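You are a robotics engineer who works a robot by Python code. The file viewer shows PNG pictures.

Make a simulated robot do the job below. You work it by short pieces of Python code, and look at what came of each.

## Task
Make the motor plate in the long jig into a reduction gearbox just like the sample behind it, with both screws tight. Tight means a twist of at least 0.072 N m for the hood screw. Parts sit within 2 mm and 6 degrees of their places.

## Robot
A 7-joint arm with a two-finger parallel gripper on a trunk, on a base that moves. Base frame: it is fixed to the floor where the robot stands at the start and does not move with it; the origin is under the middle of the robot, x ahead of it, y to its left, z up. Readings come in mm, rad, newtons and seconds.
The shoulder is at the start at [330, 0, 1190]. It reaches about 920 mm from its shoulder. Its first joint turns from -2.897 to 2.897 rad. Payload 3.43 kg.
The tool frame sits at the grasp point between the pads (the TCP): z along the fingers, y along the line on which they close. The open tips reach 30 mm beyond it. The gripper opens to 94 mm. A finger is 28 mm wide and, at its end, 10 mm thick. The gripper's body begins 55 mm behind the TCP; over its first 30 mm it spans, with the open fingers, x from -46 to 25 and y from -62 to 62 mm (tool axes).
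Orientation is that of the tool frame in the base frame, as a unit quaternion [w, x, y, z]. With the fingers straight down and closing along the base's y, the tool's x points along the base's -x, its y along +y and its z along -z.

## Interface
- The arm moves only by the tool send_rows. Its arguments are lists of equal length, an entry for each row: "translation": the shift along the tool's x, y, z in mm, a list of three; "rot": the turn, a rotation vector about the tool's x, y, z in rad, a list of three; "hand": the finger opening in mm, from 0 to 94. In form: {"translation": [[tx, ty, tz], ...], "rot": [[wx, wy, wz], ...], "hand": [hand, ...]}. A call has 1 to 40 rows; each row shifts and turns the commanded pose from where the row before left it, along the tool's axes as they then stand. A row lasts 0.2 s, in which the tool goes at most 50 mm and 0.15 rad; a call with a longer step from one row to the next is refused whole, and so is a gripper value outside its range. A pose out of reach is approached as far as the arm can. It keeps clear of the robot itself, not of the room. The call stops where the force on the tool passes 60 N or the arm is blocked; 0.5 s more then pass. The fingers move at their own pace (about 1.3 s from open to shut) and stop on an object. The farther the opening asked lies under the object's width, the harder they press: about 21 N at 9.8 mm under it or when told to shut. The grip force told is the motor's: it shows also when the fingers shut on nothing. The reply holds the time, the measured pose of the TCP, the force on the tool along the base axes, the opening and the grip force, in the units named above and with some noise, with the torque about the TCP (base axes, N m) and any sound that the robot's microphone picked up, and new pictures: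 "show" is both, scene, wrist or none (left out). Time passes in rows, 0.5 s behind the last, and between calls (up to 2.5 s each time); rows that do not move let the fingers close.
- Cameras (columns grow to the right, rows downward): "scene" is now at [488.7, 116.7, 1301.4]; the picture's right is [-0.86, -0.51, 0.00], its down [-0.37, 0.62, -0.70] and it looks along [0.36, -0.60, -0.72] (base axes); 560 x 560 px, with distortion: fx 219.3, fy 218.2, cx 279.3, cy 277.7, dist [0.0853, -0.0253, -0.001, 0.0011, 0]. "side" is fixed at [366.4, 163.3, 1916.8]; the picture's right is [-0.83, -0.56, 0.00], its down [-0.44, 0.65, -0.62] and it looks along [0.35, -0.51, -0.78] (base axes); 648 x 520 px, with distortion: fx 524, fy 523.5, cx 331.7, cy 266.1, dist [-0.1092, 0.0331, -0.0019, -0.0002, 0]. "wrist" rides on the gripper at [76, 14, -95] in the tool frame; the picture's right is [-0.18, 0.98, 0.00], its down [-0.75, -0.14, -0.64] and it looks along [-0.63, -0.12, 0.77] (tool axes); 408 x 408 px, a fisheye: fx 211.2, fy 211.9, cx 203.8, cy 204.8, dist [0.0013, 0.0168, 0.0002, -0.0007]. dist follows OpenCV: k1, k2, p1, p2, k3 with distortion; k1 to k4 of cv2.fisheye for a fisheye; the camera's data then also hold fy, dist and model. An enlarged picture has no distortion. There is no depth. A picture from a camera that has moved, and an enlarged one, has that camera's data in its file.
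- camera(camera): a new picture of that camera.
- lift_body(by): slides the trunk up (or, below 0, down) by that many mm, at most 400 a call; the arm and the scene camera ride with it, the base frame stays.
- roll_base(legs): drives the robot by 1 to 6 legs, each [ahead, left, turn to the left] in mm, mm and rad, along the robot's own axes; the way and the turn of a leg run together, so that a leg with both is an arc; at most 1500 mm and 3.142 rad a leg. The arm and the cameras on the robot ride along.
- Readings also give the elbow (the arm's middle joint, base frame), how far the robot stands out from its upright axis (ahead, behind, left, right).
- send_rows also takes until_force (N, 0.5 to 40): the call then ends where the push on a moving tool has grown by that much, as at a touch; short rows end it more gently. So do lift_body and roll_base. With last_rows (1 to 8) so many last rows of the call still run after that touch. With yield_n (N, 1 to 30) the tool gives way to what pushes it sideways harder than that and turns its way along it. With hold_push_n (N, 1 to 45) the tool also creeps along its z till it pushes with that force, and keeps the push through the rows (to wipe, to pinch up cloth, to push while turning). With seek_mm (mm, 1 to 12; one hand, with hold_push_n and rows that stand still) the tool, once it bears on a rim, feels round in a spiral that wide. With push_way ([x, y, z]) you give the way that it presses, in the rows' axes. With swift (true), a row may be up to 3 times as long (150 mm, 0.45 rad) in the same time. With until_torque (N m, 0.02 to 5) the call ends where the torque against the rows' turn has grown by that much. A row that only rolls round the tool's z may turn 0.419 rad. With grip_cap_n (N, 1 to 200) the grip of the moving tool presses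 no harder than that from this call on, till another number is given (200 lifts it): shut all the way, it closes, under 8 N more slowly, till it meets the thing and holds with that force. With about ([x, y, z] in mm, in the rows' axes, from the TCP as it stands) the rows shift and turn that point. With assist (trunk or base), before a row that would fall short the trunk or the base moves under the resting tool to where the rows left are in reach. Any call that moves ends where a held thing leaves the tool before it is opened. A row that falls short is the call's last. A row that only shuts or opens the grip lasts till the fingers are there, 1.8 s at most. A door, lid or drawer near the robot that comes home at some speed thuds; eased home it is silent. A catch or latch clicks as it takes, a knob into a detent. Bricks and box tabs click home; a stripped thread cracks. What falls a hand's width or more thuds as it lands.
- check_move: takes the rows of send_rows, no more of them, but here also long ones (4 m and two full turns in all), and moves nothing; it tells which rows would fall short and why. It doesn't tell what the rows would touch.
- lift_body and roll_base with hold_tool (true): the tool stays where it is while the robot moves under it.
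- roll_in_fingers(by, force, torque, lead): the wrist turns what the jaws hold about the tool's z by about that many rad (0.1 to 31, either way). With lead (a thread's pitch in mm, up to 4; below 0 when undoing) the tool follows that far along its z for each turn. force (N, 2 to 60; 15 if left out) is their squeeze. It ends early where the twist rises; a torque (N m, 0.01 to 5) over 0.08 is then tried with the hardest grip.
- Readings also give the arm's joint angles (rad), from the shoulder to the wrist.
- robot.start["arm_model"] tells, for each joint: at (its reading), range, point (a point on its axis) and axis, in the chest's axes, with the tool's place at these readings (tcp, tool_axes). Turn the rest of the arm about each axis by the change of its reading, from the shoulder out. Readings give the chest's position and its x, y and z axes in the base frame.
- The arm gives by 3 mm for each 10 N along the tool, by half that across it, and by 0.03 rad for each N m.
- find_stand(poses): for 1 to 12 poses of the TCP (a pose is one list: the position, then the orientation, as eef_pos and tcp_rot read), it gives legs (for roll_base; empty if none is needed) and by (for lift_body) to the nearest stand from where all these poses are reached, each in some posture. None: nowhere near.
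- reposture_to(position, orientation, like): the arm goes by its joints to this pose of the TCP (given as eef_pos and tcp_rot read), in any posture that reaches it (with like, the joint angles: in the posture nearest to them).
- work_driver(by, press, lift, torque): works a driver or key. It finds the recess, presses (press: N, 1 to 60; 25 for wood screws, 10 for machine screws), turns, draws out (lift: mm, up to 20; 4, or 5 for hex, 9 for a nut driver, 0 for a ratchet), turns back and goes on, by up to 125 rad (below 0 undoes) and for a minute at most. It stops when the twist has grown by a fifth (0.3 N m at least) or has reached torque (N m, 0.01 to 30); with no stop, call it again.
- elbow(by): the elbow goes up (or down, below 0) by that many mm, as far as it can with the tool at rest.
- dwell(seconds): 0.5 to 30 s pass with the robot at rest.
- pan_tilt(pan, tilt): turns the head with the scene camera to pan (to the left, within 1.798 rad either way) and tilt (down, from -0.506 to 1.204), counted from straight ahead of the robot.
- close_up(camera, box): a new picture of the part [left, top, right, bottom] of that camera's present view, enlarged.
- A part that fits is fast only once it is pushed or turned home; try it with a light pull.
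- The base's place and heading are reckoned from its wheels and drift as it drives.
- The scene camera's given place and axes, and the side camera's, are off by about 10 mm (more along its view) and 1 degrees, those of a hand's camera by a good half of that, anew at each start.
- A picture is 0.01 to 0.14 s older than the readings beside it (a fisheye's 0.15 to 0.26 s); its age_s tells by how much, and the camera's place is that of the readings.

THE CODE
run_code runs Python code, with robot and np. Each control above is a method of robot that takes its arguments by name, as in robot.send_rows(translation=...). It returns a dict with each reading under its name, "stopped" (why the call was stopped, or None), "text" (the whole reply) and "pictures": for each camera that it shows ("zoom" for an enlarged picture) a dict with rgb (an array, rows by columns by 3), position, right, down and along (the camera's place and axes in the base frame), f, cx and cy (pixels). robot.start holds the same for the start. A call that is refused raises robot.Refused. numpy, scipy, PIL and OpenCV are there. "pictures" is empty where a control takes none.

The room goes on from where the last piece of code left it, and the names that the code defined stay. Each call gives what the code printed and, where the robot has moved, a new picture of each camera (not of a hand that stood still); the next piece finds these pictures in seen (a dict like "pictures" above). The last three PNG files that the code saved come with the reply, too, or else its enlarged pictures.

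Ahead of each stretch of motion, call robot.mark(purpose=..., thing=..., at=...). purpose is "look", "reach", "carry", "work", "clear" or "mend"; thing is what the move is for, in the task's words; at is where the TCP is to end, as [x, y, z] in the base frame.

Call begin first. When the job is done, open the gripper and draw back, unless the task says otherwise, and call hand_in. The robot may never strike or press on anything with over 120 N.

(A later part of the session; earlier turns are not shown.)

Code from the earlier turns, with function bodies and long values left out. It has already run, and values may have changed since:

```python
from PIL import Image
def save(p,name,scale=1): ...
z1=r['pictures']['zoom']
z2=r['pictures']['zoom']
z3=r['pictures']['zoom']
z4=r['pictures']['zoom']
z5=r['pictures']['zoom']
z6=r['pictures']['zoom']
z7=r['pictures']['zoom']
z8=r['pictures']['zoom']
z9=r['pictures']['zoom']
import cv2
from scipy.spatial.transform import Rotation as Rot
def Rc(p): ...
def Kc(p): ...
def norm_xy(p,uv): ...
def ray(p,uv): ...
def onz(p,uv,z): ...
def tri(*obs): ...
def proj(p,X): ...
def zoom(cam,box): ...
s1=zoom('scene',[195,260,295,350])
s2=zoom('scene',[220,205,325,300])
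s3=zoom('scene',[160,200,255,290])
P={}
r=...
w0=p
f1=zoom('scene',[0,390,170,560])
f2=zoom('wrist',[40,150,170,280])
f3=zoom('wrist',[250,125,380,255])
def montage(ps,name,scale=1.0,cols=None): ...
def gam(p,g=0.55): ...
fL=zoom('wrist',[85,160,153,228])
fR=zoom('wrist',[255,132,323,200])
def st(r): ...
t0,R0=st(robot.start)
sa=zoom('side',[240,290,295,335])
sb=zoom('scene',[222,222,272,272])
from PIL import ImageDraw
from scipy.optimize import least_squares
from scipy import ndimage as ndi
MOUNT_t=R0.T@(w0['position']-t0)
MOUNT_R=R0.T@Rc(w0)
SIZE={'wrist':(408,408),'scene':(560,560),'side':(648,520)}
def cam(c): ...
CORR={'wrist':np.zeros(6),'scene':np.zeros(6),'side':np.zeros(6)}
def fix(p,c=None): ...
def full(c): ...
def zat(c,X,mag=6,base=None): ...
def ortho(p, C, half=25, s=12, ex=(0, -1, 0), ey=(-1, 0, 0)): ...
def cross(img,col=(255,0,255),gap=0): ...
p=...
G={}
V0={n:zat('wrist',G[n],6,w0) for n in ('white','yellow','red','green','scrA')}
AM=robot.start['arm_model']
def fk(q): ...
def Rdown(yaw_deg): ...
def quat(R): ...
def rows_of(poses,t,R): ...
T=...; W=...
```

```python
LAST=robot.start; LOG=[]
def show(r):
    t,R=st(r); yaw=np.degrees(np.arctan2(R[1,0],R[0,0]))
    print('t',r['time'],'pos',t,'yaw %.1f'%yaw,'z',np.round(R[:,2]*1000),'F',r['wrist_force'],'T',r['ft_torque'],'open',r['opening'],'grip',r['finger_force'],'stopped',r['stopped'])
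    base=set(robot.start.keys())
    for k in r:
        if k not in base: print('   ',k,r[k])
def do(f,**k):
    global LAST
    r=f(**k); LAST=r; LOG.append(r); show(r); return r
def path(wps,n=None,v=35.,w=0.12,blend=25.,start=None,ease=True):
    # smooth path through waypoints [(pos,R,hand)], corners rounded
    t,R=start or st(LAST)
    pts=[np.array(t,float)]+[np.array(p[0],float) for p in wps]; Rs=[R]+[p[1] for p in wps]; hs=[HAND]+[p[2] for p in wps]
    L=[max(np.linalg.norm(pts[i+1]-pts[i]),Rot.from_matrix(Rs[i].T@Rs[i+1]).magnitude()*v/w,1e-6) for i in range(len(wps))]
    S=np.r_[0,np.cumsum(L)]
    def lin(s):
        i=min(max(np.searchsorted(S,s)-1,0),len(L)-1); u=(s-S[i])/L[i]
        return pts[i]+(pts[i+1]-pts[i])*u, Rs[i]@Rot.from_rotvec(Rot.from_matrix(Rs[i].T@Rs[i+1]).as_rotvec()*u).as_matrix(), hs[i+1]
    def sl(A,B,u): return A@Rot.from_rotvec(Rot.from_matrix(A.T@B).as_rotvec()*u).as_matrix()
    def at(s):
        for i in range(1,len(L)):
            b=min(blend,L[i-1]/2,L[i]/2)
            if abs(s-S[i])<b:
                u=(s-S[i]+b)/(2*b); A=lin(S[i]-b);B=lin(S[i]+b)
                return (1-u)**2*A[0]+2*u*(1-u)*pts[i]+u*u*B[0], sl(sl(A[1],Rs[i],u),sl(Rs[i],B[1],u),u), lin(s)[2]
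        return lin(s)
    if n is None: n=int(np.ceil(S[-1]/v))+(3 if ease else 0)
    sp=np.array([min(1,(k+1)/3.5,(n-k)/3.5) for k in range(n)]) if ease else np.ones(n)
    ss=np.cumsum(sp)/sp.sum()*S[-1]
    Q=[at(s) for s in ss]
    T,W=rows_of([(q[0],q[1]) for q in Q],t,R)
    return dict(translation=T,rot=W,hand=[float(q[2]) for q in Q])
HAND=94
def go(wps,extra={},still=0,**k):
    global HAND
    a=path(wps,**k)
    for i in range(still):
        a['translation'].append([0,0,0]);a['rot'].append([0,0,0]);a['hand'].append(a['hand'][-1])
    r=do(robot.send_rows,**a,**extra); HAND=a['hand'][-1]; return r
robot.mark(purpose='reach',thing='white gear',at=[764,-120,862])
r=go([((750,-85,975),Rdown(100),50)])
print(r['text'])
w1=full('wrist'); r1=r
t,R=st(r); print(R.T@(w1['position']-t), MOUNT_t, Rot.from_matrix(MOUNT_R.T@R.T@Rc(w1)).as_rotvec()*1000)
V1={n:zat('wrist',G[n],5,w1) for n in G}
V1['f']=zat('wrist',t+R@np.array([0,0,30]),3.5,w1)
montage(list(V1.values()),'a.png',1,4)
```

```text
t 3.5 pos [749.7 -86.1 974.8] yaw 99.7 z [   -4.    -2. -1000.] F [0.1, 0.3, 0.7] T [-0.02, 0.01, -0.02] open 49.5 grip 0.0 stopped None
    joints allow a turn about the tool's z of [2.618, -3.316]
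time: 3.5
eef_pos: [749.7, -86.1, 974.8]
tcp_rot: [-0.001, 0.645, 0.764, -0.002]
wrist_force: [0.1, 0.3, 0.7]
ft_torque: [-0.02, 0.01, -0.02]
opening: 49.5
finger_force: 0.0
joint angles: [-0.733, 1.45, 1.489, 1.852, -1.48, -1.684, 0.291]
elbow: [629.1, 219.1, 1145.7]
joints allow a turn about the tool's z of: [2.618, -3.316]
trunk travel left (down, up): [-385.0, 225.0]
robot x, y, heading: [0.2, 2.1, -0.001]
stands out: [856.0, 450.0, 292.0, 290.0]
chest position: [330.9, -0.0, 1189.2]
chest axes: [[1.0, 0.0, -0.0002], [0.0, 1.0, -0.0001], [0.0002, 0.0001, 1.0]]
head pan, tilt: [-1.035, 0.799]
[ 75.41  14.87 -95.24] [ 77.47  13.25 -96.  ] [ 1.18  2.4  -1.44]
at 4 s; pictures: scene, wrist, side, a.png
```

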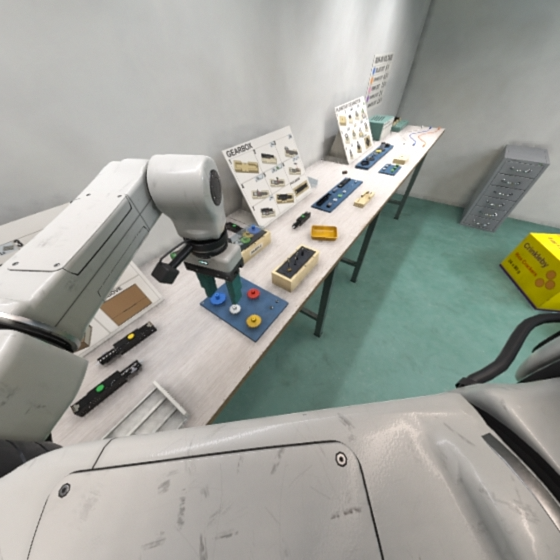

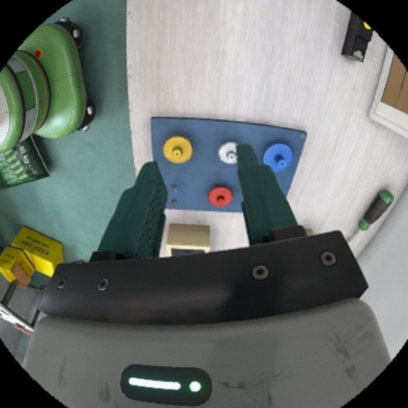

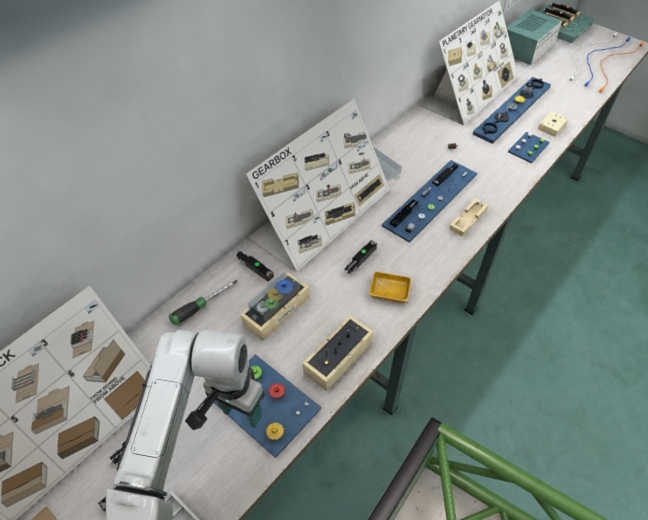

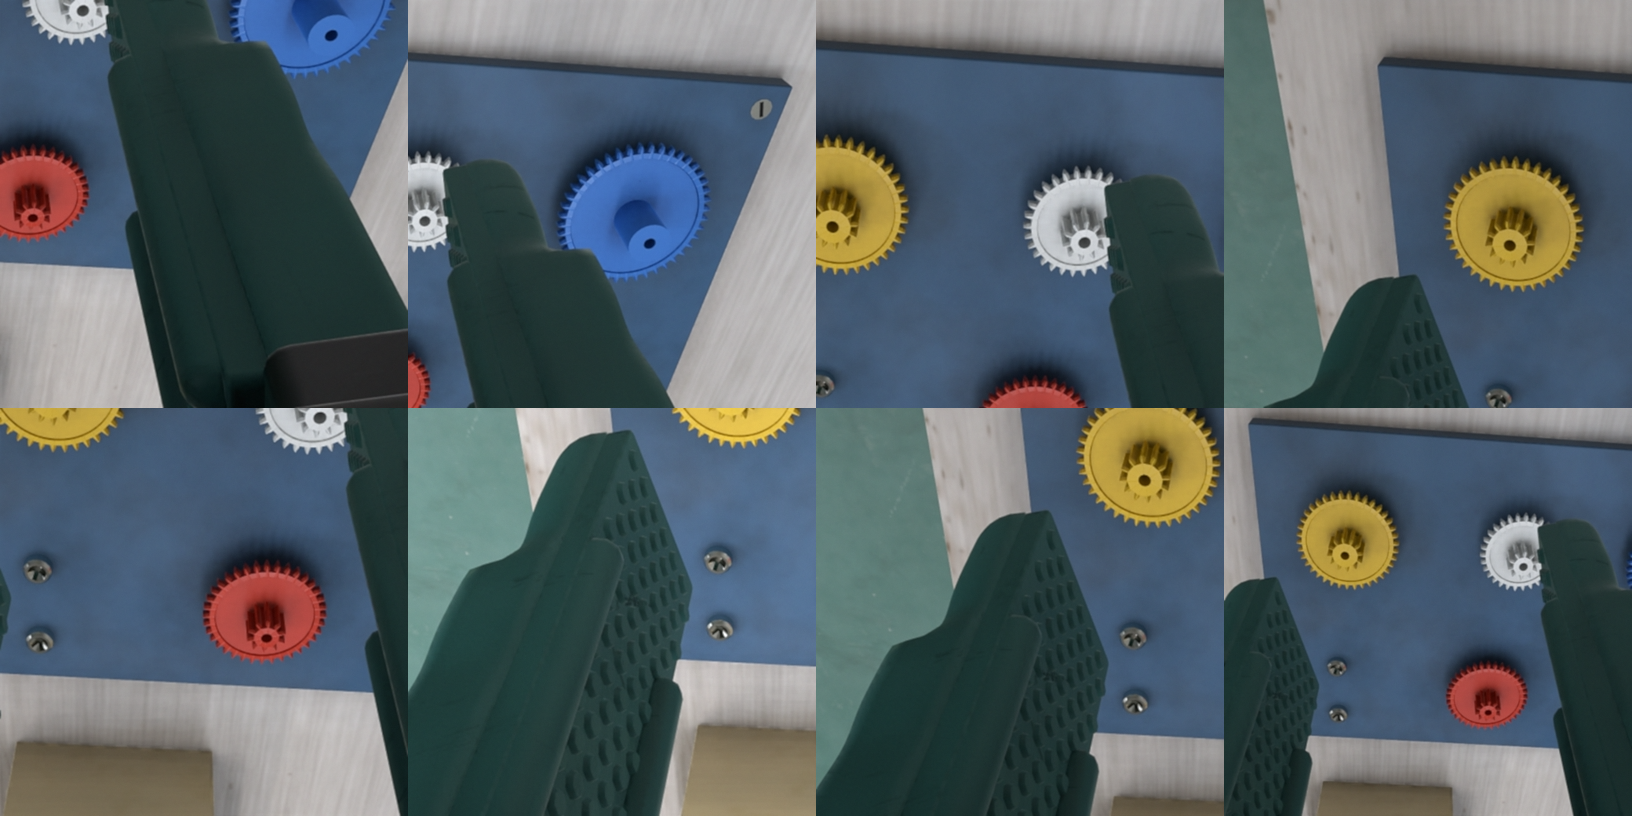

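```python
def blob(p,uv,r=7):
    g=p['rgb'].astype(float).max(2); u,v=uv
    for it in range(3):
        Y,X=np.mgrid[:g.shape[0],:g.shape[1]]; d=np.hypot(X-u,Y-v); m=d<=r
        lo=g[m].min(); hi=np.percentile(g[m],85); wt=np.clip(((lo+hi)/2-g)/((hi-lo)*0.5)+0.5,0,1)*m
        lab,n=ndi.label(wt>0.02); k=lab[np.unravel_index(np.argmin(np.where(d<=r*0.6,g,999)),g.shape)]; wt=wt*(lab==k)
        u,v=(wt*X).sum()/wt.sum(),(wt*Y).sum()/wt.sum()
    return (u,v)
OBS=[]  # (name, picture, uv, sigma)
def ob(n,p,uv,s=1.0,r=None):
    if r: uv=blob(p,uv,r)
    OBS.append((n,p,np.array(uv,float),s))
for n,a,b in [('green',(278,93),(221,146)),('blue',(170.5,190),(120.5,222)),('white',(267,278.5),(218,290)),('yellow',(369.5,369),(325,358)),('red',(380,178),(322,202.5))]:
    ob(n,z4,a,.5,5); ob(n,s1,b,.5,5)
for n,a,b in [('scrA',(518,249),(458,260)),('scrB',(479,291),(425,296)),('matscrew1',(285,34.5),(225.5,115.5)),('matscrew2',(87.5,221.5),(42.5,269)),('matc_near',(374,500),(338,487)),('matc_r',(586,264),(523,268))]:
    ob(n,z4,a,1.5); ob(n,s1,b,1.5)
for n,a,b in [('holeL',(214.5,347),(341,392)),('holeR',(413,139.5),(468,264)),('p1',(253,254),(366,316)),('p2',(300,239),(402,305)),('p3',(321,193),(413,279)),('p4',(366,155),(442,256)),('pinion',(254,321),(371,371)),('jigfoot',(254,471),(377,494)),('jigc1',(131,326),(274,382)),('jigc2',(494,163),(531,275))]:
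    ob(n,z3,a,1.5); ob(n,s2,b,1.5)
for n,a,b in [('tip',(513,175),(357,227)),('neck',(331,286),(226,286))]:
    ob(n,z6,a,2); ob(n,s3,b,2)
ob('hoodc',z5,(331,270),2);ob('hoodc',z9,(244,249),2);ob('boardc',z5,(267,392),2);ob('boardc',z9,(215,311),2)
ob('sblue',z2,(344.5,142),1,5);ob('sblue',s2,(177,137),1,4)
p=V0['white']
for n,uv in [('yellow',(236,195)),('white',(346,348)),('red',(159,353)),('green',(264,484))]: ob(n,p,np.array(uv)/1.5,.5,5)
ob('scrB',p,np.array((76,164))/1.5,1.5); ob('matscrew1',p,np.array((265,502))/1.5,1.5); ob('matc_near',p,np.array((324,53))/1.5,1.5)
p=V0['scrA']; ob('scrA',p,np.array((994-612,967-612))/1.5,1.5); ob('matc_r',p,np.array((922-612,912-612))/1.5,1.5);ob('holeL',p,np.array((826-612,1072-612))/1.5,1.5);ob('jigfoot',p,np.array((887-612,947-612))/1.5,1.5)
ob('blue',V1['blue'],(649-408,243),.5,9);ob('matscrew2',V1['blue'],(761-408,109),1);ob('white',V1['white'],(1084-816,242),.5,9);ob('yellow',V1['yellow'],(1509-1224,245),.5,9)
ob('matc_near',V1['yellow'],(1378-1224,66),1.5);ob('red',V1['red'],(266,638-408),.5,7);ob('scrA',V1['red'],(39,643-408),1.5);ob('scrB',V1['red'],(37,572-408),1.5)
FOBS=[]  # finger corner observations: (picture, uv, sx, sy, opening)
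for p,uv,sx,sy in [(fL,(521,145),1,-1),(fL,(688,468),-1,-1),(fR,(174,189),1,1),(fR,(170,562),-1,1)]:
    FOBS.append((p,(np.array(uv)+.5)/2-.5,sx,sy,94.))
FOBS.append((V1['scrA'],np.array((632-408,430-408)),1,-1,49.5));FOBS.append((V1['scrA'],np.array((693-408,587-408)),-1,-1,49.5))
FOBS.append((V1['white'],np.array((1104-816,185)),1,1,49.5))
MS=[(robot.start,w0),(r1,w1)]
def mount():
    global MOUNT_t,MOUNT_R
    ts=[];Rs=[]
    for r,p in MS:
        t,R=st(r); ts.append(R.T@(p['position']-t)); Rs.append(R.T@Rc(p))
    MOUNT_t=np.mean(ts,0); MOUNT_R=Rot.from_matrix(Rs).mean().as_matrix(); return np.array(ts)
def tcp_of(p):
    R=Rc(p)@MOUNT_R.T; return np.array(p['position'])-R@MOUNT_t,R
mount()
FG=np.array([14.,0.5])
def BA(verbose=True):
    global FG
    names=sorted(set(o[0] for o in OBS if sum(q[0]==o[0] for q in OBS)>1)); obs=[o for o in OBS if o[0] in names]
    for n in names:
        if n not in P: P[n]=tri(*[(fix(o[1]),o[2]) for o in obs if o[0]==n])[0]
    x0=np.r_[CORR['wrist'],CORR['scene'],CORR['side'],FG,np.concatenate([P[n] for n in names])]
    ix={n:20+3*i for i,n in enumerate(names)}
    pre=[(ix[n],{'wrist':0,'scene':1,'side':2}[p['cam']],np.array(p['position']),Rc(p),norm_xy(p,uv)[0],p['f']/s) for n,p,uv,s in obs]
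    I=np.array([q[0] for q in pre]);C=np.array([q[1] for q in pre]);O=np.array([q[2] for q in pre]);RR=np.array([q[3] for q in pre]);XY=np.array([q[4] for q in pre]);Wt=np.array([q[5] for q in pre])
    def res(x):
        c=x[:18].reshape(3,6); dR=Rot.from_rotvec(c[:,3:]).as_matrix()
        X=x[I[:,None]+np.arange(3)]; L=np.einsum('ni,nij->nj',X-O,RR)-c[C,:3]; L=np.einsum('ni,nij->nj',L,dR[C])
        out=[((L[:,:2]/L[:,2:]-XY)*Wt[:,None]).ravel()]
        for p,uv,sx,sy,op in FOBS:
            l=((np.array([sx*x[18],sy*(op/2+x[19]),30])-MOUNT_t)@MOUNT_R-c[0,:3])@dR[0]; out.append((l[:2]/l[2]-norm_xy(p,uv)[0])*p['f']/1.5)
        out+= [c[0,:3]/6,c[0,3:]/.01,c[1,:3]/12,c[1,3:]/.017,c[2,:3]/12,c[2,3:]/.017,[(x[18]-14)/1,(x[19]-.5)/1]]
        return np.concatenate(out)
    s=least_squares(res,x0,x_scale='jac',loss='soft_l1',f_scale=2); x=s.x
    CORR['wrist'],CORR['scene'],CORR['side']=x[:18].reshape(3,6); FG=x[18:20]
    rr=res(x)
    for n in names: P[n]=x[ix[n]:ix[n]+3]
    if verbose:
        for k in CORR: print(k,CORR[k][:3],np.degrees(CORR[k][3:]))
        print('FG',FG,rr[2*len(obs):2*len(obs)+2*len(FOBS)]*1.5)
        for n in names: print(n,P[n],' '.join('%s%.1f'%(o[1]['cam'][:2],np.linalg.norm(rr[2*i:2*i+2])*o[3]) for i,o in enumerate(obs) if o[0]==n))
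BA()
```

```text
wrist [3.83 1.89 8.76] [ 0.27 -0.39  0.69]
scene [-2.86 -6.81 -5.13] [0.47 0.01 0.84]
side [-0.09 -2.65 13.01] [ 0.9  -0.35 -0.53]
FG [13.72  0.73] [ 0.74 -0.82 -0.59  0.61  0.33  0.6  -0.03 -0.94 -0.27 -1.58 -0.12  0.8
 -0.16  1.17]
blue [ 852.54 -142.64  833.12] si0.1 sc0.1 wr0.1
boardc [ 916.5  -947.53  796.62] si0.2 sc0.4
green [ 845.91 -215.06  827.1 ] si0.1 sc0.1 wr0.1
holeL [ 720.79 -297.72  848.2 ] si0.3 sc0.4 wr0.1
holeR [ 707.75 -438.2   847.94] si0.2 sc0.2
hoodc [  926.39 -1036.73   826.06] si0.2 sc0.3
jigc1 [ 756.35 -283.98  850.68] si0.4 sc0.5
jigc2 [ 670.33 -450.13  845.71] si0.4 sc0.6
jigfoot [ 687.11 -279.57  797.27] si0.6 sc1.2 wr0.6
matc_near [685.5  -88.41 803.95] si0.8 sc0.4 wr1.6 wr0.4
matc_r [ 671.89 -237.56  804.28] si0.4 sc0.6 wr0.3
matscrew1 [ 874.96 -250.63  804.87] si0.6 sc0.3 wr0.5
matscrew2 [ 888.45 -114.65  803.56] si0.9 sc0.1 wr0.2
neck [1086.22 -304.07  810.55] si0.6 sc0.8
p1 [ 723.88 -331.83  877.47] si0.4 sc0.5
p2 [ 710.77 -349.6   878.06] si0.2 sc0.3
p3 [ 716.74 -375.03  876.77] si0.4 sc0.6
p4 [ 711.43 -403.18  876.57] si0.2 sc0.3
pinion [ 711.85 -315.63  853.99] si0.2 sc0.2
red [ 774.77 -208.02  827.41] si0.1 sc0.1 wr0.2 wr0.1
sblue [ 916.31 -422.63  884.82] si0.0 sc0.0
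scrA [ 702.61 -223.54  808.18] si0.3 sc0.8 wr0.3 wr0.6
scrB [ 705.38 -195.43  808.25] si0.5 sc0.8 wr0.6 wr0.7
tip [1067.03 -403.42  801.08] si0.3 sc0.4
white [ 786.46 -136.44  827.45] si0.0 sc0.0 wr0.1 wr0.1
yellow [ 718.55 -129.88  827.48] si0.1 sc0.1 wr0.1 wr0.1
at 4 s; pictures: none, as the robot has not moved
```

```python
def over(p,circles=[],segs=[],center=None,half=None,scale=3,g=1.0):
    q=fix(p); im=Image.fromarray(gam(p,g)).resize((p['rgb'].shape[1]*scale,p['rgb'].shape[0]*scale),Image.BICUBIC); d=ImageDraw.Draw(im)
    f=lambda X:(proj(q,X)+.5)*scale-.5
    for c in circles:
        C,r=np.array(c[0],float),c[1]; col=c[2] if len(c)>2 else (255,0,255)
        a=np.linspace(0,2*np.pi,73); X=C+r*np.c_[np.cos(a),np.sin(a),0*a]; d.line([tuple(u) for u in f(X)],fill=col,width=1)
    for s in segs: d.line([tuple(u) for u in f(np.array(s,float))],fill=(0,255,255),width=1)
    if center is not None:
        u,v=f(center)[0]; im=im.crop((int(u-half),int(v-half),int(u+half),int(v+half)))
    return np.array(im)
def up(X,dz): return np.array(X,float)+[0,0,dz]
ims=[]
for n,R_,r_,ps in [('yellow',21,7.5,[V1['yellow'],s1,V0['yellow']]),('white',16,6,[V1['white'],s1,V0['white']])]:
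    for p in ps:
        ims.append(over(p,[(P[n],1.5),(P[n],r_),(up(P[n],-12),R_),(up(P[n],-16),R_,(0,255,0))],center=up(P[n],-10),half=270,scale=3 if p in [] else (4 if p is V1[n] else 5)))
montage(ims,'a.png',1,3)
```

```text
at 4 s; pictures: a.png
```

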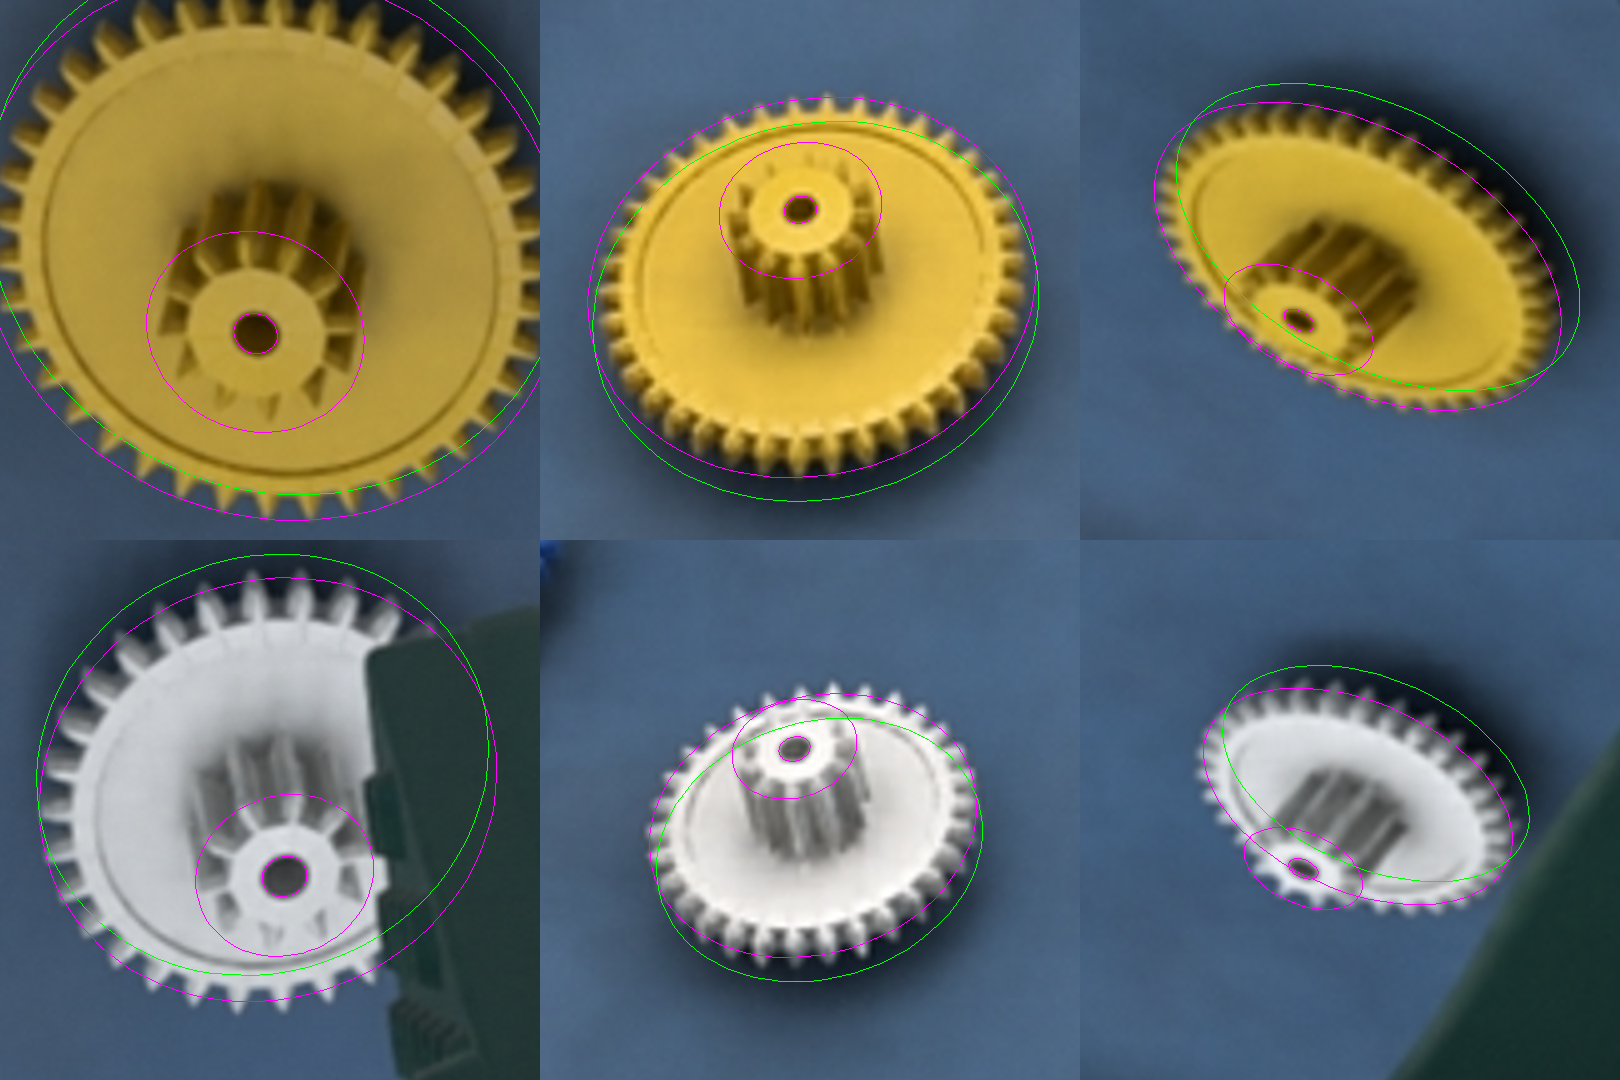

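```python
def ring(p,C,r,n=720):
    a=np.arange(n)*2*np.pi/n; X=np.array(C,float)+r*np.c_[np.cos(a),np.sin(a),0*a]; uv=proj(fix(p),X)
    return ndi.map_coordinates(p['rgb'].astype(float).mean(2),[uv[:,1],uv[:,0]],order=1)
def phase(p,C,r,lo,hi):
    F=np.fft.rfft(ring(p,C,r)); k=lo+np.argmax(abs(F[lo:hi+1])); return k,round((-np.degrees(np.angle(F[k]))/k)%(360/k),1),round(abs(F[k])/360,1)
for n,r_,R_ in [('white',4.7,15),('green',5.7,16),('yellow',5.7,19.5),('red',4.2,17),('blue',4,22.5)]:
    for p in [V1[n],s1,z4]:
        print(n,p['cam'],phase(p,up(P[n],-0.8),r_,8,14),phase(p,up(P[n],-11.5 if n!='blue' else -17.2),R_,25,50))
for n in ('white','green'): print(n,tcp_of(w0)[0],tcp_of(w1)[0])
ims=[ortho(fix(p),up(P[n],-1),10,20) for n in ('white','green','yellow') for p in (V1[n],s1,z4)]
montage(ims,'a.png',1,3)
for a,b in [('pinion','p1'),('p1','p2'),('p2','p3'),('p3','p4'),('holeL','holeR')]:
    d=P[b]-P[a]; print(a,b,np.hypot(*d[:2]),np.degrees(np.arctan2(d[1],d[0])))
```

```text
white wrist (np.int64(9), np.float64(4.1), np.float64(23.5)) (np.int64(30), np.float64(0.9), np.float64(39.8))
white scene (np.int64(10), np.float64(13.5), np.float64(23.2)) (np.int64(30), np.float64(0.6), np.float64(25.4))
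white side (np.int64(10), np.float64(13.4), np.float64(23.0)) (np.int64(30), np.float64(0.6), np.float64(53.2))
green wrist (np.int64(11), np.float64(19.1), np.float64(0.2)) (np.int64(25), np.float64(7.7), np.float64(0.2))
green scene (np.int64(12), np.float64(19.0), np.float64(15.6)) (np.int64(33), np.float64(2.5), np.float64(15.9))
green side (np.int64(12), np.float64(18.4), np.float64(15.9)) (np.int64(33), np.float64(2.3), np.float64(21.2))
yellow wrist (np.int64(11), np.float64(27.2), np.float64(19.3)) (np.int64(38), np.float64(6.7), np.float64(18.9))
yellow scene (np.int64(11), np.float64(21.8), np.float64(17.7)) (np.int64(38), np.float64(6.8), np.float64(20.9))
yellow side (np.int64(11), np.float64(22.1), np.float64(21.1)) (np.int64(38), np.float64(6.9), np.float64(31.3))
red wrist (np.int64(9), np.float64(4.2), np.float64(15.1)) (np.int64(35), np.float64(6.1), np.float64(14.7))
red scene (np.int64(9), np.float64(0.3), np.float64(11.1)) (np.int64(35), np.float64(5.3), np.float64(13.2))
red side (np.int64(10), np.float64(12.2), np.float64(14.2)) (np.int64(35), np.float64(5.1), np.float64(16.3))
blue wrist (np.int64(11), np.float64(1.6), np.float64(0.1)) (np.int64(44), np.float64(5.5), np.float64(13.5))
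blue scene (np.int64(13), np.float64(6.5), np.float64(0.1)) (np.int64(43), np.float64(2.5), np.float64(8.2))
blue side (np.int64(11), np.float64(25.0), np.float64(0.2)) (np.int64(43), np.float64(2.5), np.float64(11.0))
white [ 617.    217.34 1087.32] [750.81 -86.93 974.37]
green [ 617.    217.34 1087.32] [750.81 -86.93 974.37]
pinion p1 20.187336211350434 -53.39401556915817
p1 p2 22.086150133927624 -126.42478238273765
p2 p3 26.120296614290915 -76.78045349526569
p3 p4 28.645263171473204 -100.68275199441362
holeL holeR 141.08718015809146 -95.30308816825851
at 4 s; pictures: a.png
```

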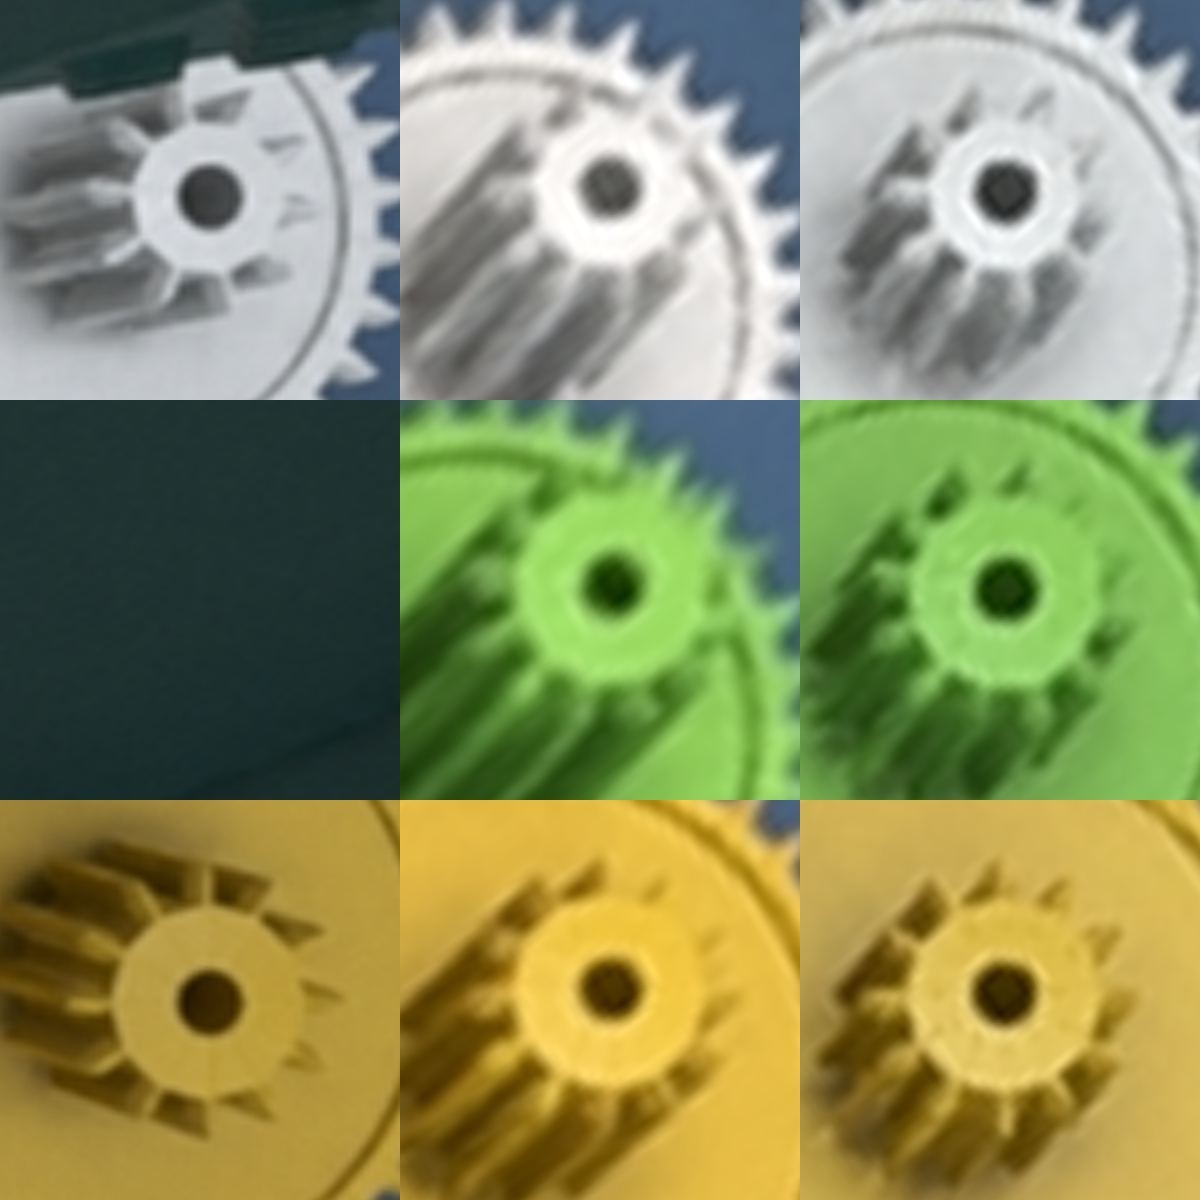

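```python
CMD=tcp_of(w0); 
a=path([((750,-85,975),Rdown(100),50)],start=st(robot.start))
def integ(c,a):
    t,R=c
    for T_,W_ in zip(a['translation'],a['rot']):
        t=t+R@np.array(T_); R=R@Rot.from_rotvec(W_).as_matrix()
    return t,R
CMD=integ(CMD,a)
def yawof(R): return np.degrees(np.arctan2(R[1,0],R[0,0]))
def here(add=True):
    global WP
    WP=full('wrist')
    if add and MS[-1][0] is not LAST: MS.append((LAST,WP))
    return tcp_of(WP)
def go(wps,extra={},still=0,start=None,**k):
    global HAND,CMD
    a=path(wps,start=start or here(),**k)
    for i in range(still):
        a['translation'].append([0,0,0]);a['rot'].append([0,0,0]);a['hand'].append(a['hand'][-1])
    r=do(robot.send_rows,**a,**extra); HAND=a['hand'][-1]; CMD=integ(CMD,a)
    t,R=here(); print('   cam-tcp',t,'yaw %.2f'%yawof(R),'z',np.round(R[:,2]*1000),' err to goal',t-np.array(wps[-1][0]),'| to CMD',t-CMD[0],Rot.from_matrix(R@CMD[1].T).as_rotvec()*1000)
    return r
t,R=tcp_of(w1); print(t-CMD[0],Rot.from_matrix(R@CMD[1].T).as_rotvec()*1000)
robot.mark(purpose='reach',thing='white gear',at=[786.5,-136.4,849])
r=go([((786.5,-136.4,880),Rdown(86.5),28)],v=25)
t,R=here()
V2={n:zat('wrist',P[n],5,WP) for n in ('white','yellow','blue','red','green','scrA')}
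V2['f']=zat('wrist',t+R@np.array([0,0,30]),5,WP); V2['m']=zat('wrist',P['matscrew2'],5,WP)
montage(list(V2.values()),'a.png',1,4)
```

```text
[ 2.16 -0.73 -1.28] [-0.63  4.13 -3.38]
t 5.6 pos [ 784.9 -134.6  880.2] yaw 86.6 z [    7.    -2. -1000.] F [0.4, -0.2, 0.2] T [0.0, -0.02, -0.02] open 27.8 grip 0.0 stopped None
    joints allow a turn about the tool's z of [2.443, -3.665]
   cam-tcp [ 785.25 -136.73  882.08] yaw 86.64 z [    7.    -0. -1000.]  err to goal [-1.25 -0.33  2.08] | to CMD [ 0.36 -1.24  0.68] [-1.07 -2.92 -0.98]
at 6 s; pictures: scene, wrist, side, a.png
```

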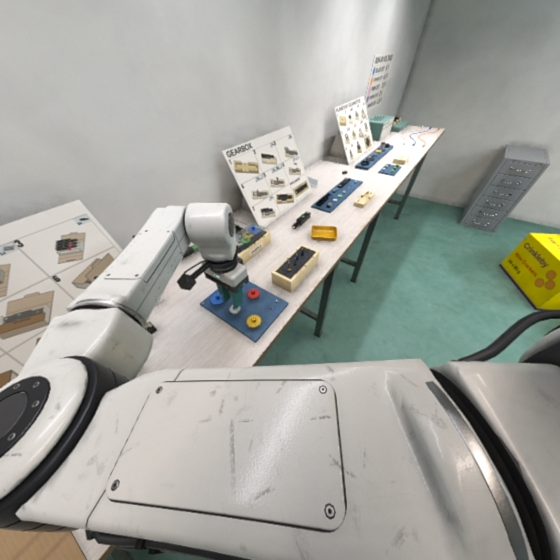

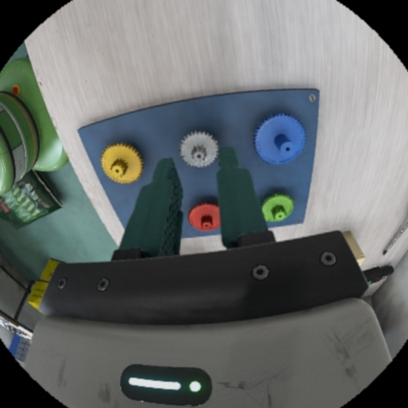

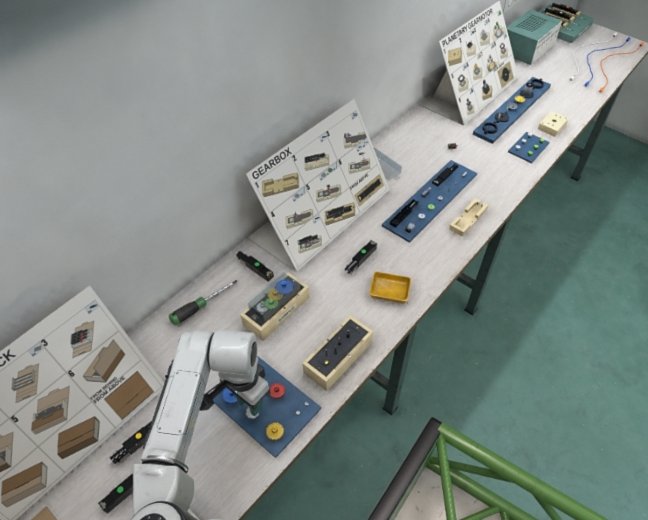

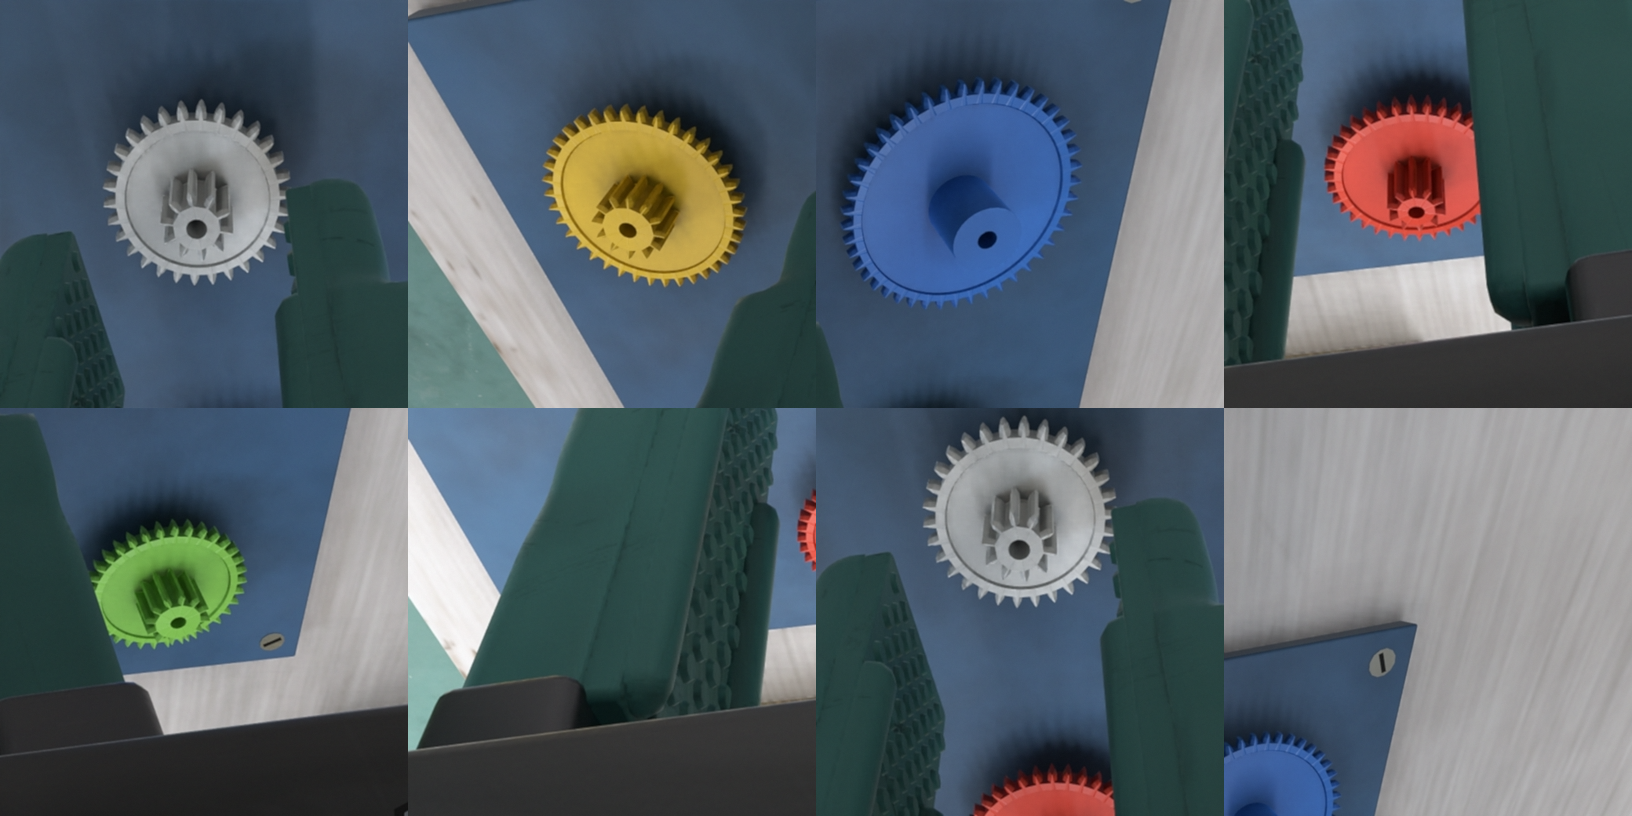

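```python
for n in ('white','yellow','blue','red','green'):
    uv=proj(fix(V2[n]),P[n])[0]; 
    g={'white':(197,228),'yellow':(627-408,230),'blue':(987-816,239),'red':(1417-1224,212),'green':(178,622-408)}[n]
    ob(n,V2[n],g,.5,13 if n in('white','blue') else 11); print(n,uv,OBS[-1][2])
ob('matscrew1',V2['green'],(272,642-408),1);ob('matscrew2',V2['m'],(1382-1224,662.5-408),1)
FOBS.append((V2['f'],np.array((891-816,552-408)),1,-1,27.8));FOBS.append((V2['f'],np.array((1110-816,508-408)),1,1,27.8))
print(mount()); MOUNT_t=np.array([76.,14,-95]); BA()
t,R=here(); print(t, R.T@(P['white']-t))
```

```text
white [205.35 216.79] [196.25 228.42]
yellow [229.02 221.48] [219.36 229.86]
blue [175.55 227.8 ] [170.78 239.46]
red [201.21 199.29] [191.93 212.03]
green [183.76 200.81] [177.86 214.34]
[[ 77.47  13.25 -96.  ]
 [ 75.41  14.87 -95.24]
 [ 74.23  14.51 -97.59]]
wrist [4.29 0.14 7.83] [-0.5  -0.6   0.82]
scene [-5.17 -4.41 -1.19] [0.88 0.05 0.92]
side [-4.05 -3.97 28.75] [ 0.68 -0.32 -0.54]
FG [13.79  0.69] [ 0.49  0.04  0.79  0.54  0.41 -0.05  0.16 -1.45 -0.83 -1.01  0.67  0.68
 -0.81  1.02 -0.7  -0.75  0.67  1.12]
blue [ 849.   -140.26  841.66] si0.3 sc0.1 wr0.9 wr0.5
boardc [ 905.02 -915.27  817.  ] si0.4 sc0.6
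green [ 842.12 -210.77  836.41] si0.4 sc0.1 wr1.3 wr0.4
holeL [ 719.65 -292.09  856.59] si0.5 sc0.8 wr1.5
holeR [ 706.64 -428.82  857.57] si0.1 sc0.1
hoodc [  914.01 -1000.32   846.42] si0.3 sc0.5
jigc1 [ 754.93 -278.87  858.58] si0.4 sc0.5
jigc2 [ 670.12 -440.65  855.14] si0.5 sc0.7
jigfoot [ 687.06 -274.73  805.61] si0.5 sc1.7 wr1.3
matc_near [686.57 -88.26 808.97] si0.3 sc0.2 wr2.1 wr0.9
matc_r [ 672.38 -233.94  811.63] si0.2 sc1.1 wr1.6
matscrew1 [ 869.78 -244.87  816.46] si0.9 sc0.4 wr1.8 wr0.1
matscrew2 [ 884.52 -114.21  811.15] si1.8 sc2.1 wr1.0 wr1.4
neck [1073.99 -296.02  824.4 ] si0.7 sc1.0
p1 [ 723.15 -325.84  884.72] si0.2 sc0.3
p2 [ 710.25 -343.19  885.4 ] si0.4 sc0.5
p3 [ 715.92 -367.82  884.59] si0.6 sc0.8
p4 [ 710.57 -395.14  884.77] si0.4 sc0.6
pinion [ 711.36 -309.96  861.66] si0.3 sc0.4
red [ 773.31 -204.63  835.25] si0.1 sc0.1 wr0.5 wr1.1 wr0.3
sblue [ 909.54 -412.51  895.29] si0.0 sc0.0
scrA [ 702.79 -220.51  815.44] si1.0 sc0.9 wr0.9 wr1.4
scrB [ 705.62 -193.12  814.94] si1.1 sc0.7 wr0.5 wr1.5
tip [1054.41 -392.03  816.36] si0.3 sc0.4
white [ 785.37 -134.92  834.2 ] si0.5 sc0.3 wr0.6 wr0.3 wr0.2
yellow [ 718.83 -128.63  833.21] si0.1 sc0.3 wr0.8 wr0.5 wr0.3
[ 785.32 -136.32  882.73] [ 1.42 -0.38 48.53]
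at 6 s; pictures: none, as the robot has not moved
```

```python
MOUNT_t=np.array([76.,14,-95]); 
for r,p in MS:
    tf,Rf,_=fk(r['joint angles']); t,R=st(r); tc,Rc_=tcp_of(p)
    print('fk',tf+[330,0,1190],'eef',t,'cam',tc,'chest',r['chest position'],Rot.from_matrix(R@Rf.T).as_rotvec()*1000,Rot.from_matrix(Rc_@Rf.T).as_rotvec()*1000)
print(seen['wrist']['position'],WP['position'],seen['scene']['position'],seen['scene']['along']*1000,s1['along']*1000)
```

```text
fk [ 617.74  217.43 1087.93] eef [ 618.   218.3 1086.9] cam [ 616.59  217.38 1087.98] chest [329.7, 0.0, 1189.0] [-0.26 -1.03  2.65] [-0.8  -1.92  1.1 ]
fk [749.63 -86.48 977.01] eef [749.7 -86.1 974.8] cam [750.79 -86.52 975.03] chest [330.9, -0.0, 1189.2] [-1.72  0.72 -2.08] [-1.52  0.18 -1.  ]
fk [ 785.05 -136.17  882.62] eef [ 784.9 -134.6  880.2] cam [ 785.32 -136.32  882.73] chest [330.3, 0.2, 1190.5] [-0.65 -1.19  1.13] [ 0.14 -1.21  1.6 ]
[803.1 -61.2 977.8] [803.1 -61.2 977.8] [ 488.7  116.7 1301.3] [ 355.7 -599.8 -716.7] [ 355.7 -599.9 -716.6]
at 6 s; pictures: none, as the robot has not moved
```

```python
from scipy.sparse import lil_matrix
def vkey(p): return (p['cam'],)+tuple(np.round(p['position'],1))+tuple(np.round(p['along'],4))
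CHEST=np.array([330.,0,1190]); CHEST_R=np.eye(3)
def fused(r,p):
    tf,Rf,_=fk(r['joint angles']); t,R=st(r); tc,Rc_=tcp_of(p)
    return .6*(CHEST_R@tf+CHEST)+.2*t+.2*tc, Rot.from_matrix([CHEST_R@Rf,R,Rc_]).mean([.5,.25,.25]).as_matrix()
VIEW={}   # key -> dict(prior t,R ; d = correction)
def regview(r,p):
    k=vkey(p)
    if k not in VIEW: t,R=fused(r,p); VIEW[k]=dict(t=t,R=R,d=np.zeros(6),s=(.5,.0012),hand=True)
    return VIEW[k]
for r,p in MS: regview(r,p)
def view(p):
    k=vkey(p)
    if k not in VIEW: VIEW[k]=dict(t=np.array(p['position'],float),R=Rc(p),d=np.zeros(6),s=(.2,.0002),hand=False)
    return VIEW[k]
def vpose(v,d=None):
    d=v['d'] if d is None else d
    return v['t']+d[:3],Rot.from_rotvec(d[3:]).as_matrix()@v['R']
def campose(v,c,d=None):
    t,R=vpose(v,d)
    if v['hand']: t,R=t+R@MOUNT_t,R@MOUNT_R
    return t+R@c[:3],R@Rot.from_rotvec(c[3:]).as_matrix()
def fix(p):
    t,R=campose(view(p),CORR[p['cam']]); q=dict(p); q['position']=t; q['right'],q['down'],q['along']=R.T; return q
def here():
    global WP
    WP=full('wrist')
    if MS[-1][0] is not LAST: MS.append((LAST,WP))
    return vpose(regview(LAST,WP))
LEVEL=[(['white','green','yellow','red'],.05),(['matscrew1','matscrew2'],.1),(['matc_near','matc_r'],.2),(['scrA','scrB'],.1),(['holeL','holeR'],.1),(['p1','p2','p3'],.2),(['matscrew2','matc_near'],.4)]
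EXTRA=[]
def BA(verbose=True,only=None):
    global FG
    names=sorted(set(o[0] for o in OBS if len(set(vkey(q[1]) for q in OBS if q[0]==o[0]))>1)); obs=[o for o in OBS if o[0] in names]
    for n in names:
        if n not in P: P[n]=tri(*[(fix(o[1]),o[2]) for o in obs if o[0]==n])[0]
    for o in obs: view(o[1])
    keys=list(dict.fromkeys(vkey(o[1]) for o in obs)); nv=len(keys); b=20+6*nv
    x0=np.r_[CORR['wrist'],CORR['scene'],CORR['side'],FG,np.concatenate([VIEW[k]['d'] for k in keys]),np.concatenate([P[n] for n in names])]
    ix={n:b+3*i for i,n in enumerate(names)}; ci={'wrist':0,'scene':1,'side':2}
    I=np.array([ix[o[0]] for o in obs]);V=np.array([keys.index(vkey(o[1])) for o in obs]);XY=np.array([norm_xy(o[1],o[2])[0] for o in obs]);Wt=np.array([o[1]['f']/o[3] for o in obs])
    fo=np.array([[*norm_xy(p,uv)[0],p['f']/1.5,sx,sy,op] for p,uv,sx,sy,op in FOBS])
    SV=np.array([[VIEW[k]['s'][0]]*3+[VIEW[k]['s'][1]]*3 if len(VIEW[k]['s'])==2 else VIEW[k]['s'] for k in keys])
    vt=np.array([VIEW[k]['t'] for k in keys]);vR=np.array([VIEW[k]['R'] for k in keys]);vc=np.array([ci[k[0]] for k in keys])
    def res(x):
        c=x[:18].reshape(3,6); D=x[20:b].reshape(nv,6); dR=Rot.from_rotvec(c[:,3:]).as_matrix()
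        mt=c[:,:3].copy(); mR=dR.copy(); mt[0]=MOUNT_t+MOUNT_R@c[0,:3]; mR[0]=MOUNT_R@dR[0]
        R=Rot.from_rotvec(D[:,3:]).as_matrix()@vR; O=vt+D[:,:3]+np.einsum('nij,nj->ni',R,mt[vc]); RR=R@mR[vc]
        X=x[I[:,None]+np.arange(3)]; L=np.einsum('ni,nij->nj',X-O[V],RR[V])
        out=[((L[:,:2]/L[:,2:]-XY)*Wt[:,None]).ravel()]
        l=(np.c_[fo[:,3]*x[18],fo[:,4]*(fo[:,5]/2+x[19]),np.full(len(fo),30.)]-mt[0])@mR[0]; out.append(((l[:,:2]/l[:,2:]-fo[:,:2])*fo[:,2:3]).ravel())
        out+= [c[0,:3]/6,c[0,3:]/.01,c[1,:3]/12,c[1,3:]/.017,c[2,:3]/12,c[2,3:]/.017,[(x[18]-14)/1,(x[19]-.5)/1],(D/SV).ravel()]
        for g,s in LEVEL:
            g=[n for n in g if n in ix]
            out.append([(x[ix[n]+2]-x[ix[g[0]]+2])/s for n in g[1:]])
        for f in EXTRA: out.append(np.atleast_1d(f(lambda n:x[ix[n]:ix[n]+3])))
        return np.concatenate(out)
    s=least_squares(res,x0,x_scale='jac',loss='soft_l1',f_scale=2,max_nfev=60); x=s.x
    CORR['wrist'],CORR['scene'],CORR['side']=x[:18].reshape(3,6); FG=x[18:20]
    for i,k in enumerate(keys): VIEW[k]['d']=x[20+6*i:26+6*i]
    rr=res(x)
    for n in names: P[n]=x[ix[n]:ix[n]+3]
    if verbose:
        for k in CORR: print(k,CORR[k][:3],np.degrees(CORR[k][3:]))
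        print('FG',FG,'rms',np.std(rr[2*len(obs):2*len(obs)+2*len(FOBS)]*1.5))
        for k in keys[-6:]: print(k[0],VIEW[k]['d'][:3],VIEW[k]['d'][3:]*1000)
        for n in (only or names): print(n,P[n],' '.join('%s%.1f'%(o[1]['cam'][:2],np.linalg.norm(rr[2*i:2*i+2])*o[3]) for i,o in enumerate(obs) if o[0]==n))
BA(); t,R=here(); print(t, R.T@(P['white']-t),R[:,2]*1000)
```

```text
wrist [4.61 2.07 8.38] [ 0.32 -0.7   0.62]
scene [-4.37 -7.26 -6.01] [0.45 0.24 0.92]
side [-2.65 -3.84 15.14] [ 0.77 -0.17 -0.42]
FG [13.67  0.65] rms 0.7958420302303861
side [ 0. -0. -0.] [-0. -0.  0.]
scene [0. 0. 0.] [-0. -0. -0.]
wrist [ 0.09  0.09 -0.04] [ 0.24 -0.21 -0.27]
wrist [-0.15 -0.23  0.29] [-0.25 -0.34 -1.51]
wrist [ 0.04  0.14 -0.25] [0.7  0.78 2.6 ]
blue [ 850.3  -142.1   835.64] si0.1 sc0.1 wr0.3 wr0.1
boardc [ 909.62 -940.49  801.29] si0.2 sc0.4
green [ 843.14 -213.95  830.09] si0.2 sc0.0 wr0.3 wr0.1
holeL [ 718.48 -295.76  851.41] si0.4 sc0.4 wr0.3
holeR [ 704.85 -435.26  851.41] si0.2 sc0.2
hoodc [  919.08 -1028.84   830.64] si0.2 sc0.3
jigc1 [ 753.95 -282.34  853.57] si0.4 sc0.5
jigc2 [ 667.62 -447.09  849.13] si0.4 sc0.6
jigfoot [ 684.84 -277.44  801.05] si0.6 sc1.0 wr0.6
matc_near [684.09 -87.39 807.49] si1.0 sc0.8 wr1.5 wr0.3
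matc_r [ 669.99 -235.92  807.49] si0.4 sc0.5 wr0.2
matscrew1 [ 872.26 -250.14  807.59] si1.1 sc0.8 wr0.7 wr0.5
matscrew2 [ 885.33 -113.8   807.58] si1.0 sc0.5 wr0.2 wr0.3
neck [1081.58 -303.15  813.54] si0.6 sc0.9
p1 [ 721.51 -329.83  880.32] si0.4 sc0.5
p2 [ 708.61 -347.86  880.32] si0.3 sc0.4
p3 [ 713.99 -372.33  880.31] si0.5 sc0.7
p4 [ 708.8  -400.66  879.6 ] si0.2 sc0.3
pinion [ 709.54 -313.66  856.96] si0.2 sc0.2
red [ 772.56 -206.91  830.1 ] si0.2 sc0.2 wr0.2 wr0.3 wr0.4
sblue [ 912.39 -420.54  887.65] si0.0 sc0.0
scrA [ 700.67 -222.04  811.3 ] si0.3 sc0.9 wr0.6 wr0.5
scrB [ 703.54 -194.12  811.3 ] si0.6 sc0.9 wr0.7 wr0.6
tip [1061.93 -401.7   804.39] si0.3 sc0.4
white [ 784.6  -135.71  830.09] si0.1 sc0.1 wr0.3 wr0.0 wr0.2
yellow [ 717.02 -129.05  830.08] si0.2 sc0.1 wr0.3 wr0.2 wr0.3
[ 785.11 -135.74  881.91] [ 0.01 -0.81 51.82] [   5.65   -0.39 -999.98]
at 6 s; pictures: none, as the robot has not moved
```

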